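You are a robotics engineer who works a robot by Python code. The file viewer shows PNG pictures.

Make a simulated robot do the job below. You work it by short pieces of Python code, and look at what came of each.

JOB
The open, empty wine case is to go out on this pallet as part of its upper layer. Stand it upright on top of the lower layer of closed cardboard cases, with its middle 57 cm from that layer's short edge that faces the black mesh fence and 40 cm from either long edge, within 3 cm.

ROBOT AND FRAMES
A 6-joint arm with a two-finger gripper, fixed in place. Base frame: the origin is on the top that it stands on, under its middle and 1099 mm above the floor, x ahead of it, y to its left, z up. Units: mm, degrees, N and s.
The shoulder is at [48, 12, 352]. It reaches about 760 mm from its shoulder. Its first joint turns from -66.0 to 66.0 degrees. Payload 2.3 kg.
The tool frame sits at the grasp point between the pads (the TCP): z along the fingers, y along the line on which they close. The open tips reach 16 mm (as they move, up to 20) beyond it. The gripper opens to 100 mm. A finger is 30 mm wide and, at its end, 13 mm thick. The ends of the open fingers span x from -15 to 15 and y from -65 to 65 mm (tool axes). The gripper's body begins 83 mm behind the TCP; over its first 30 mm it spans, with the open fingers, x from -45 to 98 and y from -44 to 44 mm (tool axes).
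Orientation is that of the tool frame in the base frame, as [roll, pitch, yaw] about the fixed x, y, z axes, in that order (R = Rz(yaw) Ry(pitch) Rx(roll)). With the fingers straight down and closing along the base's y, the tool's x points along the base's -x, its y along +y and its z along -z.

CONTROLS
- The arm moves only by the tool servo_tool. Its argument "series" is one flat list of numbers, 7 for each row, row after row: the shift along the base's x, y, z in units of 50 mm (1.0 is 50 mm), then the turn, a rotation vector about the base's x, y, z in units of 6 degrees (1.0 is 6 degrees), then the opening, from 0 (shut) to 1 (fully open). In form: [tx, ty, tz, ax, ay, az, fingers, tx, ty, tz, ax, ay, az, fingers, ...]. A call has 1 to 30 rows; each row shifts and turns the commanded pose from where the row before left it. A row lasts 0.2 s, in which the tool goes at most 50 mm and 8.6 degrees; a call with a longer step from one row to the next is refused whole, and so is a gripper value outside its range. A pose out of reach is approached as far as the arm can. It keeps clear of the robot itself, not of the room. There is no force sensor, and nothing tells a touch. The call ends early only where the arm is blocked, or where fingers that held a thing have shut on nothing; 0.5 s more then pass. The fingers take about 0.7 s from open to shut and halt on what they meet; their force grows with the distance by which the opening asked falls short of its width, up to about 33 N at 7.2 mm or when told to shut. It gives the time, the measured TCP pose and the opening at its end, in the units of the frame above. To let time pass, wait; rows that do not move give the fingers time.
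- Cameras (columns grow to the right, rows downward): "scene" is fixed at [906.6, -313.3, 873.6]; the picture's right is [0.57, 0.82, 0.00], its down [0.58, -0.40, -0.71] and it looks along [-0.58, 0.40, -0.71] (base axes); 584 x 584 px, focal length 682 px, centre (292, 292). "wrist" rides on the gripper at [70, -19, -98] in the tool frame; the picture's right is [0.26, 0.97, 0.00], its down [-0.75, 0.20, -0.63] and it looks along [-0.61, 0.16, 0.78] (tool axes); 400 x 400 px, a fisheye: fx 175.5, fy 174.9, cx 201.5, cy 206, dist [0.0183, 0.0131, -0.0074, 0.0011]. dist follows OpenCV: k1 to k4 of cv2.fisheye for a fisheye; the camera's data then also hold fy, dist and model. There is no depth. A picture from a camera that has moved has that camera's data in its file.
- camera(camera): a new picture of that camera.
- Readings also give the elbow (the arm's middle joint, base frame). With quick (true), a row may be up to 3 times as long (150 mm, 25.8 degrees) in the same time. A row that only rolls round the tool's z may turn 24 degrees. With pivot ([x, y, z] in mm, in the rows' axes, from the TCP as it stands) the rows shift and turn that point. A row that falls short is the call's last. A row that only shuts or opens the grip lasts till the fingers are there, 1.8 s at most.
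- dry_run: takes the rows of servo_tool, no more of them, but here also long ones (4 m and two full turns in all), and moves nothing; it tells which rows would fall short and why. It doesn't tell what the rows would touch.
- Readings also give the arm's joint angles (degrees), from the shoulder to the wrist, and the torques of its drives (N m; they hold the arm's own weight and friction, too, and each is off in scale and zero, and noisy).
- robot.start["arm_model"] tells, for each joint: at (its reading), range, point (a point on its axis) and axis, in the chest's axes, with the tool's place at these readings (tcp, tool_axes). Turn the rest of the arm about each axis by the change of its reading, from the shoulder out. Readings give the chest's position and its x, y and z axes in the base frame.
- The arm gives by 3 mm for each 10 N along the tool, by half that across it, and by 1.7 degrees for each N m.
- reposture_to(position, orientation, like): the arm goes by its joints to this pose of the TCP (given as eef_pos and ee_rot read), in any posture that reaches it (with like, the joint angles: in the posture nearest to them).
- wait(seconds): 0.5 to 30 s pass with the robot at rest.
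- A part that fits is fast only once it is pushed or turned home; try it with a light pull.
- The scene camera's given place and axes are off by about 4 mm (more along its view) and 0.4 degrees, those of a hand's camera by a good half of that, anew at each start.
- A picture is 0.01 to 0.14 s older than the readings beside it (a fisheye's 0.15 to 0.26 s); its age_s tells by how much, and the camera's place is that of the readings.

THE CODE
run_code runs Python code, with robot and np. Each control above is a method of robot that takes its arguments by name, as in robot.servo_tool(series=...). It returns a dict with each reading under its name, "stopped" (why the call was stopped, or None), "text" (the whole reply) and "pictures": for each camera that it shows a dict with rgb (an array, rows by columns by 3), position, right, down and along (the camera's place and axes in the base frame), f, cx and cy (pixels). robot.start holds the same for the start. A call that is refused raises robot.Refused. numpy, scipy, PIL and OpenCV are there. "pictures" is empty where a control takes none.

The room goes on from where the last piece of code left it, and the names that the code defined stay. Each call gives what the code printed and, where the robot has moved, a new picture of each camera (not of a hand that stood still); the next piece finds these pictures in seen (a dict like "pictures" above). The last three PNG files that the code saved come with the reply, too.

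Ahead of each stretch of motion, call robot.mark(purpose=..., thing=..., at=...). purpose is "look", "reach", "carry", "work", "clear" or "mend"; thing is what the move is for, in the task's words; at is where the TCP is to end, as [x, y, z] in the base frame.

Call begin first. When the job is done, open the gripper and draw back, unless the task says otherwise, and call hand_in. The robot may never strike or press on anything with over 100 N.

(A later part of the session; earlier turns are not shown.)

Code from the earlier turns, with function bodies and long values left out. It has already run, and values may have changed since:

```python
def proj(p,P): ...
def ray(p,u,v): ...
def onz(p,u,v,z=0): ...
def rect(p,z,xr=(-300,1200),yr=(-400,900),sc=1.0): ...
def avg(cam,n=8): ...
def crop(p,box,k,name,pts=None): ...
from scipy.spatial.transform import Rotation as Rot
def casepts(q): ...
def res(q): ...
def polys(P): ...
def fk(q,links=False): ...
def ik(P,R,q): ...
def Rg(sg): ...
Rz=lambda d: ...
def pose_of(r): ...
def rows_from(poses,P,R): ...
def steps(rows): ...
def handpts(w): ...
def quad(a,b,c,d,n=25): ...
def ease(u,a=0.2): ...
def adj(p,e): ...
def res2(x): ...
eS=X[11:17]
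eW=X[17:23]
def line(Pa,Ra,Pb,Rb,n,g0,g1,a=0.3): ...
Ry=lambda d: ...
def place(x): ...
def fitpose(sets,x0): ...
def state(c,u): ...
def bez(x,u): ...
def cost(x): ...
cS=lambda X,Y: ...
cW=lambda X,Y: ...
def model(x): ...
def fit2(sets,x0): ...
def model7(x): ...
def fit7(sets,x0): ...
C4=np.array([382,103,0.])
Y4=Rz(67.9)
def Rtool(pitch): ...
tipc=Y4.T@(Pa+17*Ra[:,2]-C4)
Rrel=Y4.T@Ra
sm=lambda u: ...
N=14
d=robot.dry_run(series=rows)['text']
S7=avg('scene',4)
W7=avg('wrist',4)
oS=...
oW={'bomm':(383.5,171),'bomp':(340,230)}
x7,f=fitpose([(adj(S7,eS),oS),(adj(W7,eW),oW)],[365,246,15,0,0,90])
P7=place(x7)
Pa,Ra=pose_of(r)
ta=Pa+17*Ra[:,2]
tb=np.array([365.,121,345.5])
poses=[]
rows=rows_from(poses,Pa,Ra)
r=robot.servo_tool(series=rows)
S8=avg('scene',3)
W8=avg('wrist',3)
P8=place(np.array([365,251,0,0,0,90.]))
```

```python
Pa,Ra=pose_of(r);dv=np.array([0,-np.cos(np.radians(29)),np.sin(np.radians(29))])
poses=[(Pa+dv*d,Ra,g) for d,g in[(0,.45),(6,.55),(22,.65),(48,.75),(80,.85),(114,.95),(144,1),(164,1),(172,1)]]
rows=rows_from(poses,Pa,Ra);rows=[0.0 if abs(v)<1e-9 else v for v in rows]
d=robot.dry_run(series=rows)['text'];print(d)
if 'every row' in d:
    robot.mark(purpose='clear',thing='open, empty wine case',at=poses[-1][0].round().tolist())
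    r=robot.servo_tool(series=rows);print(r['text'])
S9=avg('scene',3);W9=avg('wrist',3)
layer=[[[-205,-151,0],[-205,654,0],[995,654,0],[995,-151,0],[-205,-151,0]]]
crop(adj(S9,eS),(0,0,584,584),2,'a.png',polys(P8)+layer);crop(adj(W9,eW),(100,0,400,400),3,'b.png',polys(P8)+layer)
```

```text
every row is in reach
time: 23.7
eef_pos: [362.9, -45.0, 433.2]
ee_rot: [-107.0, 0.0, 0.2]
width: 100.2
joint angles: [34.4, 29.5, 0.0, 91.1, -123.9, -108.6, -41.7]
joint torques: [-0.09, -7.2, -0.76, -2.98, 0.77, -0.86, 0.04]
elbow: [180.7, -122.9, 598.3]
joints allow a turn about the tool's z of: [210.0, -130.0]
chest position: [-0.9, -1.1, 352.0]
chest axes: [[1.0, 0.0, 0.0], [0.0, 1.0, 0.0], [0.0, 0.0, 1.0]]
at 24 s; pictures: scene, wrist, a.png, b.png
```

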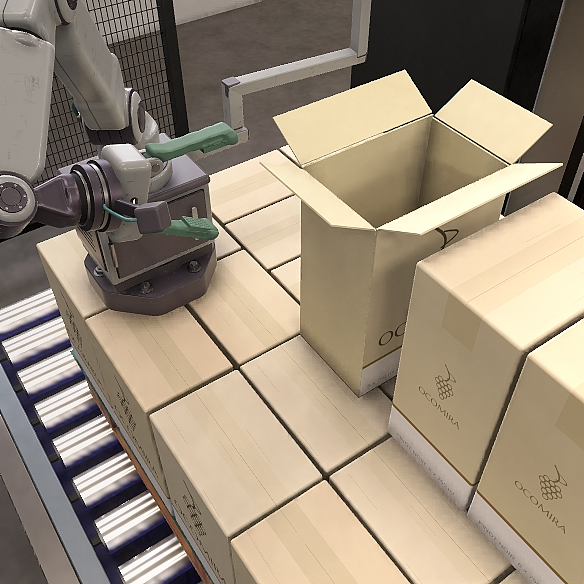

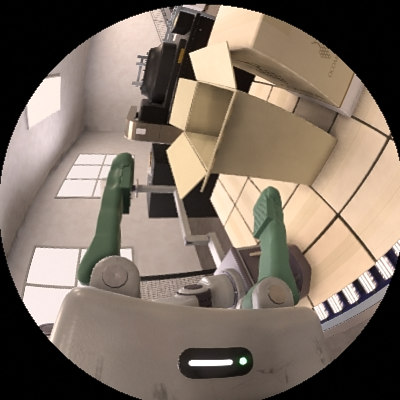

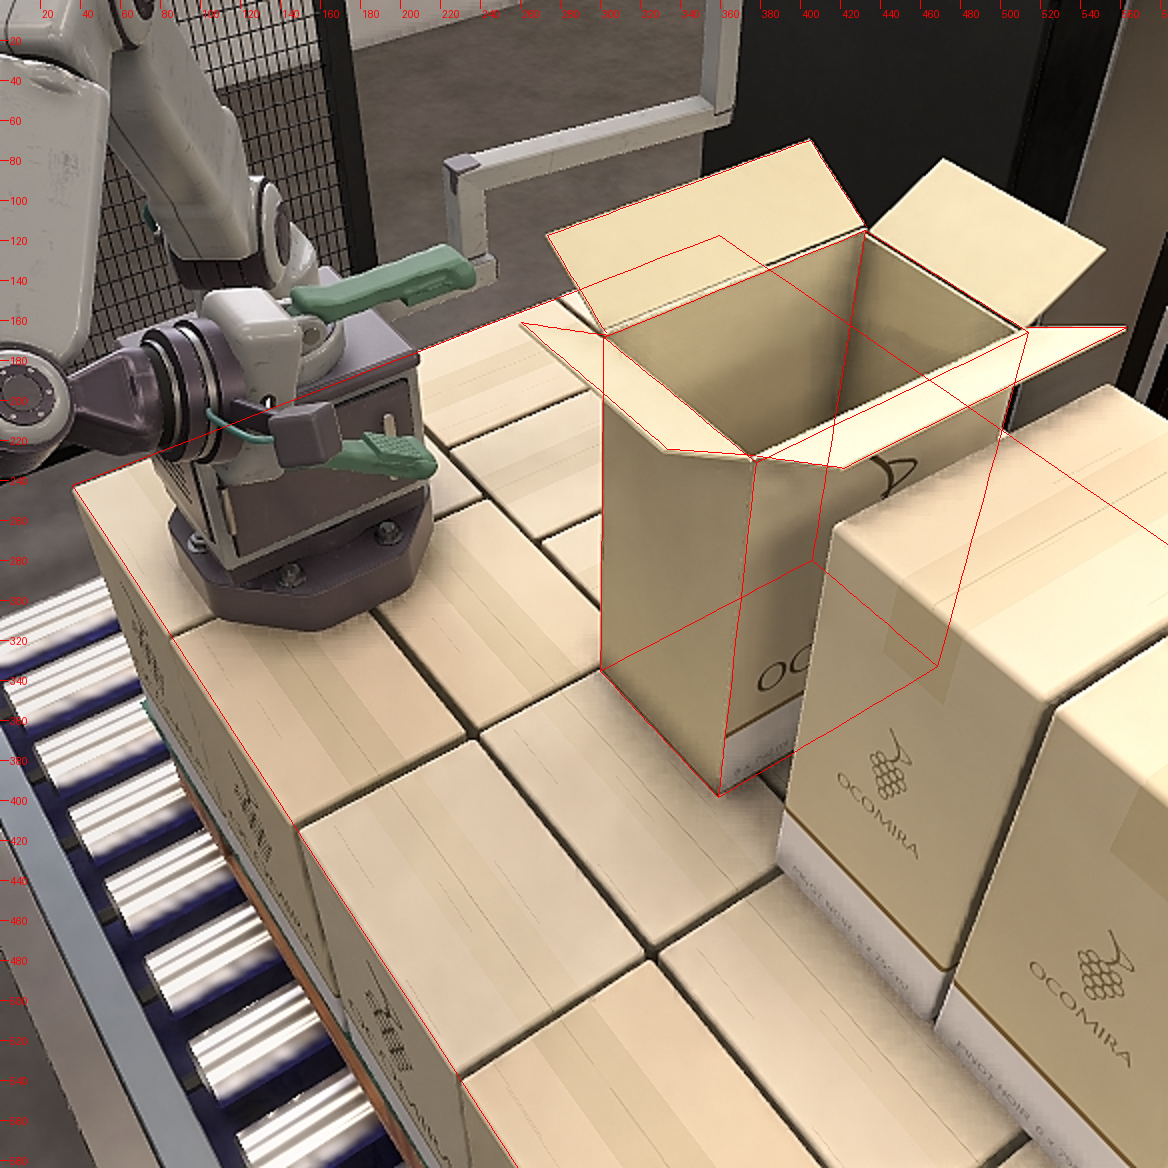

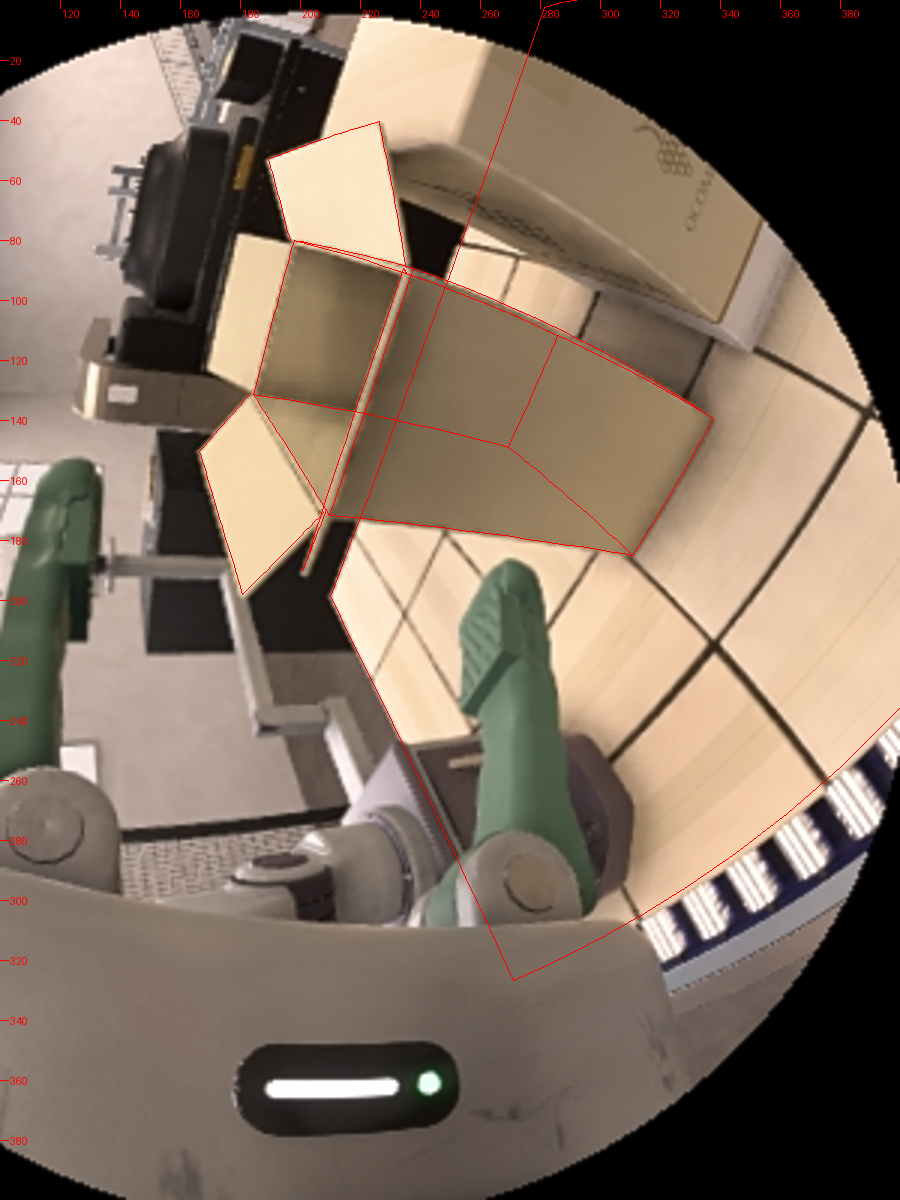

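Request:
hand_in()

```text
Handed in.
```

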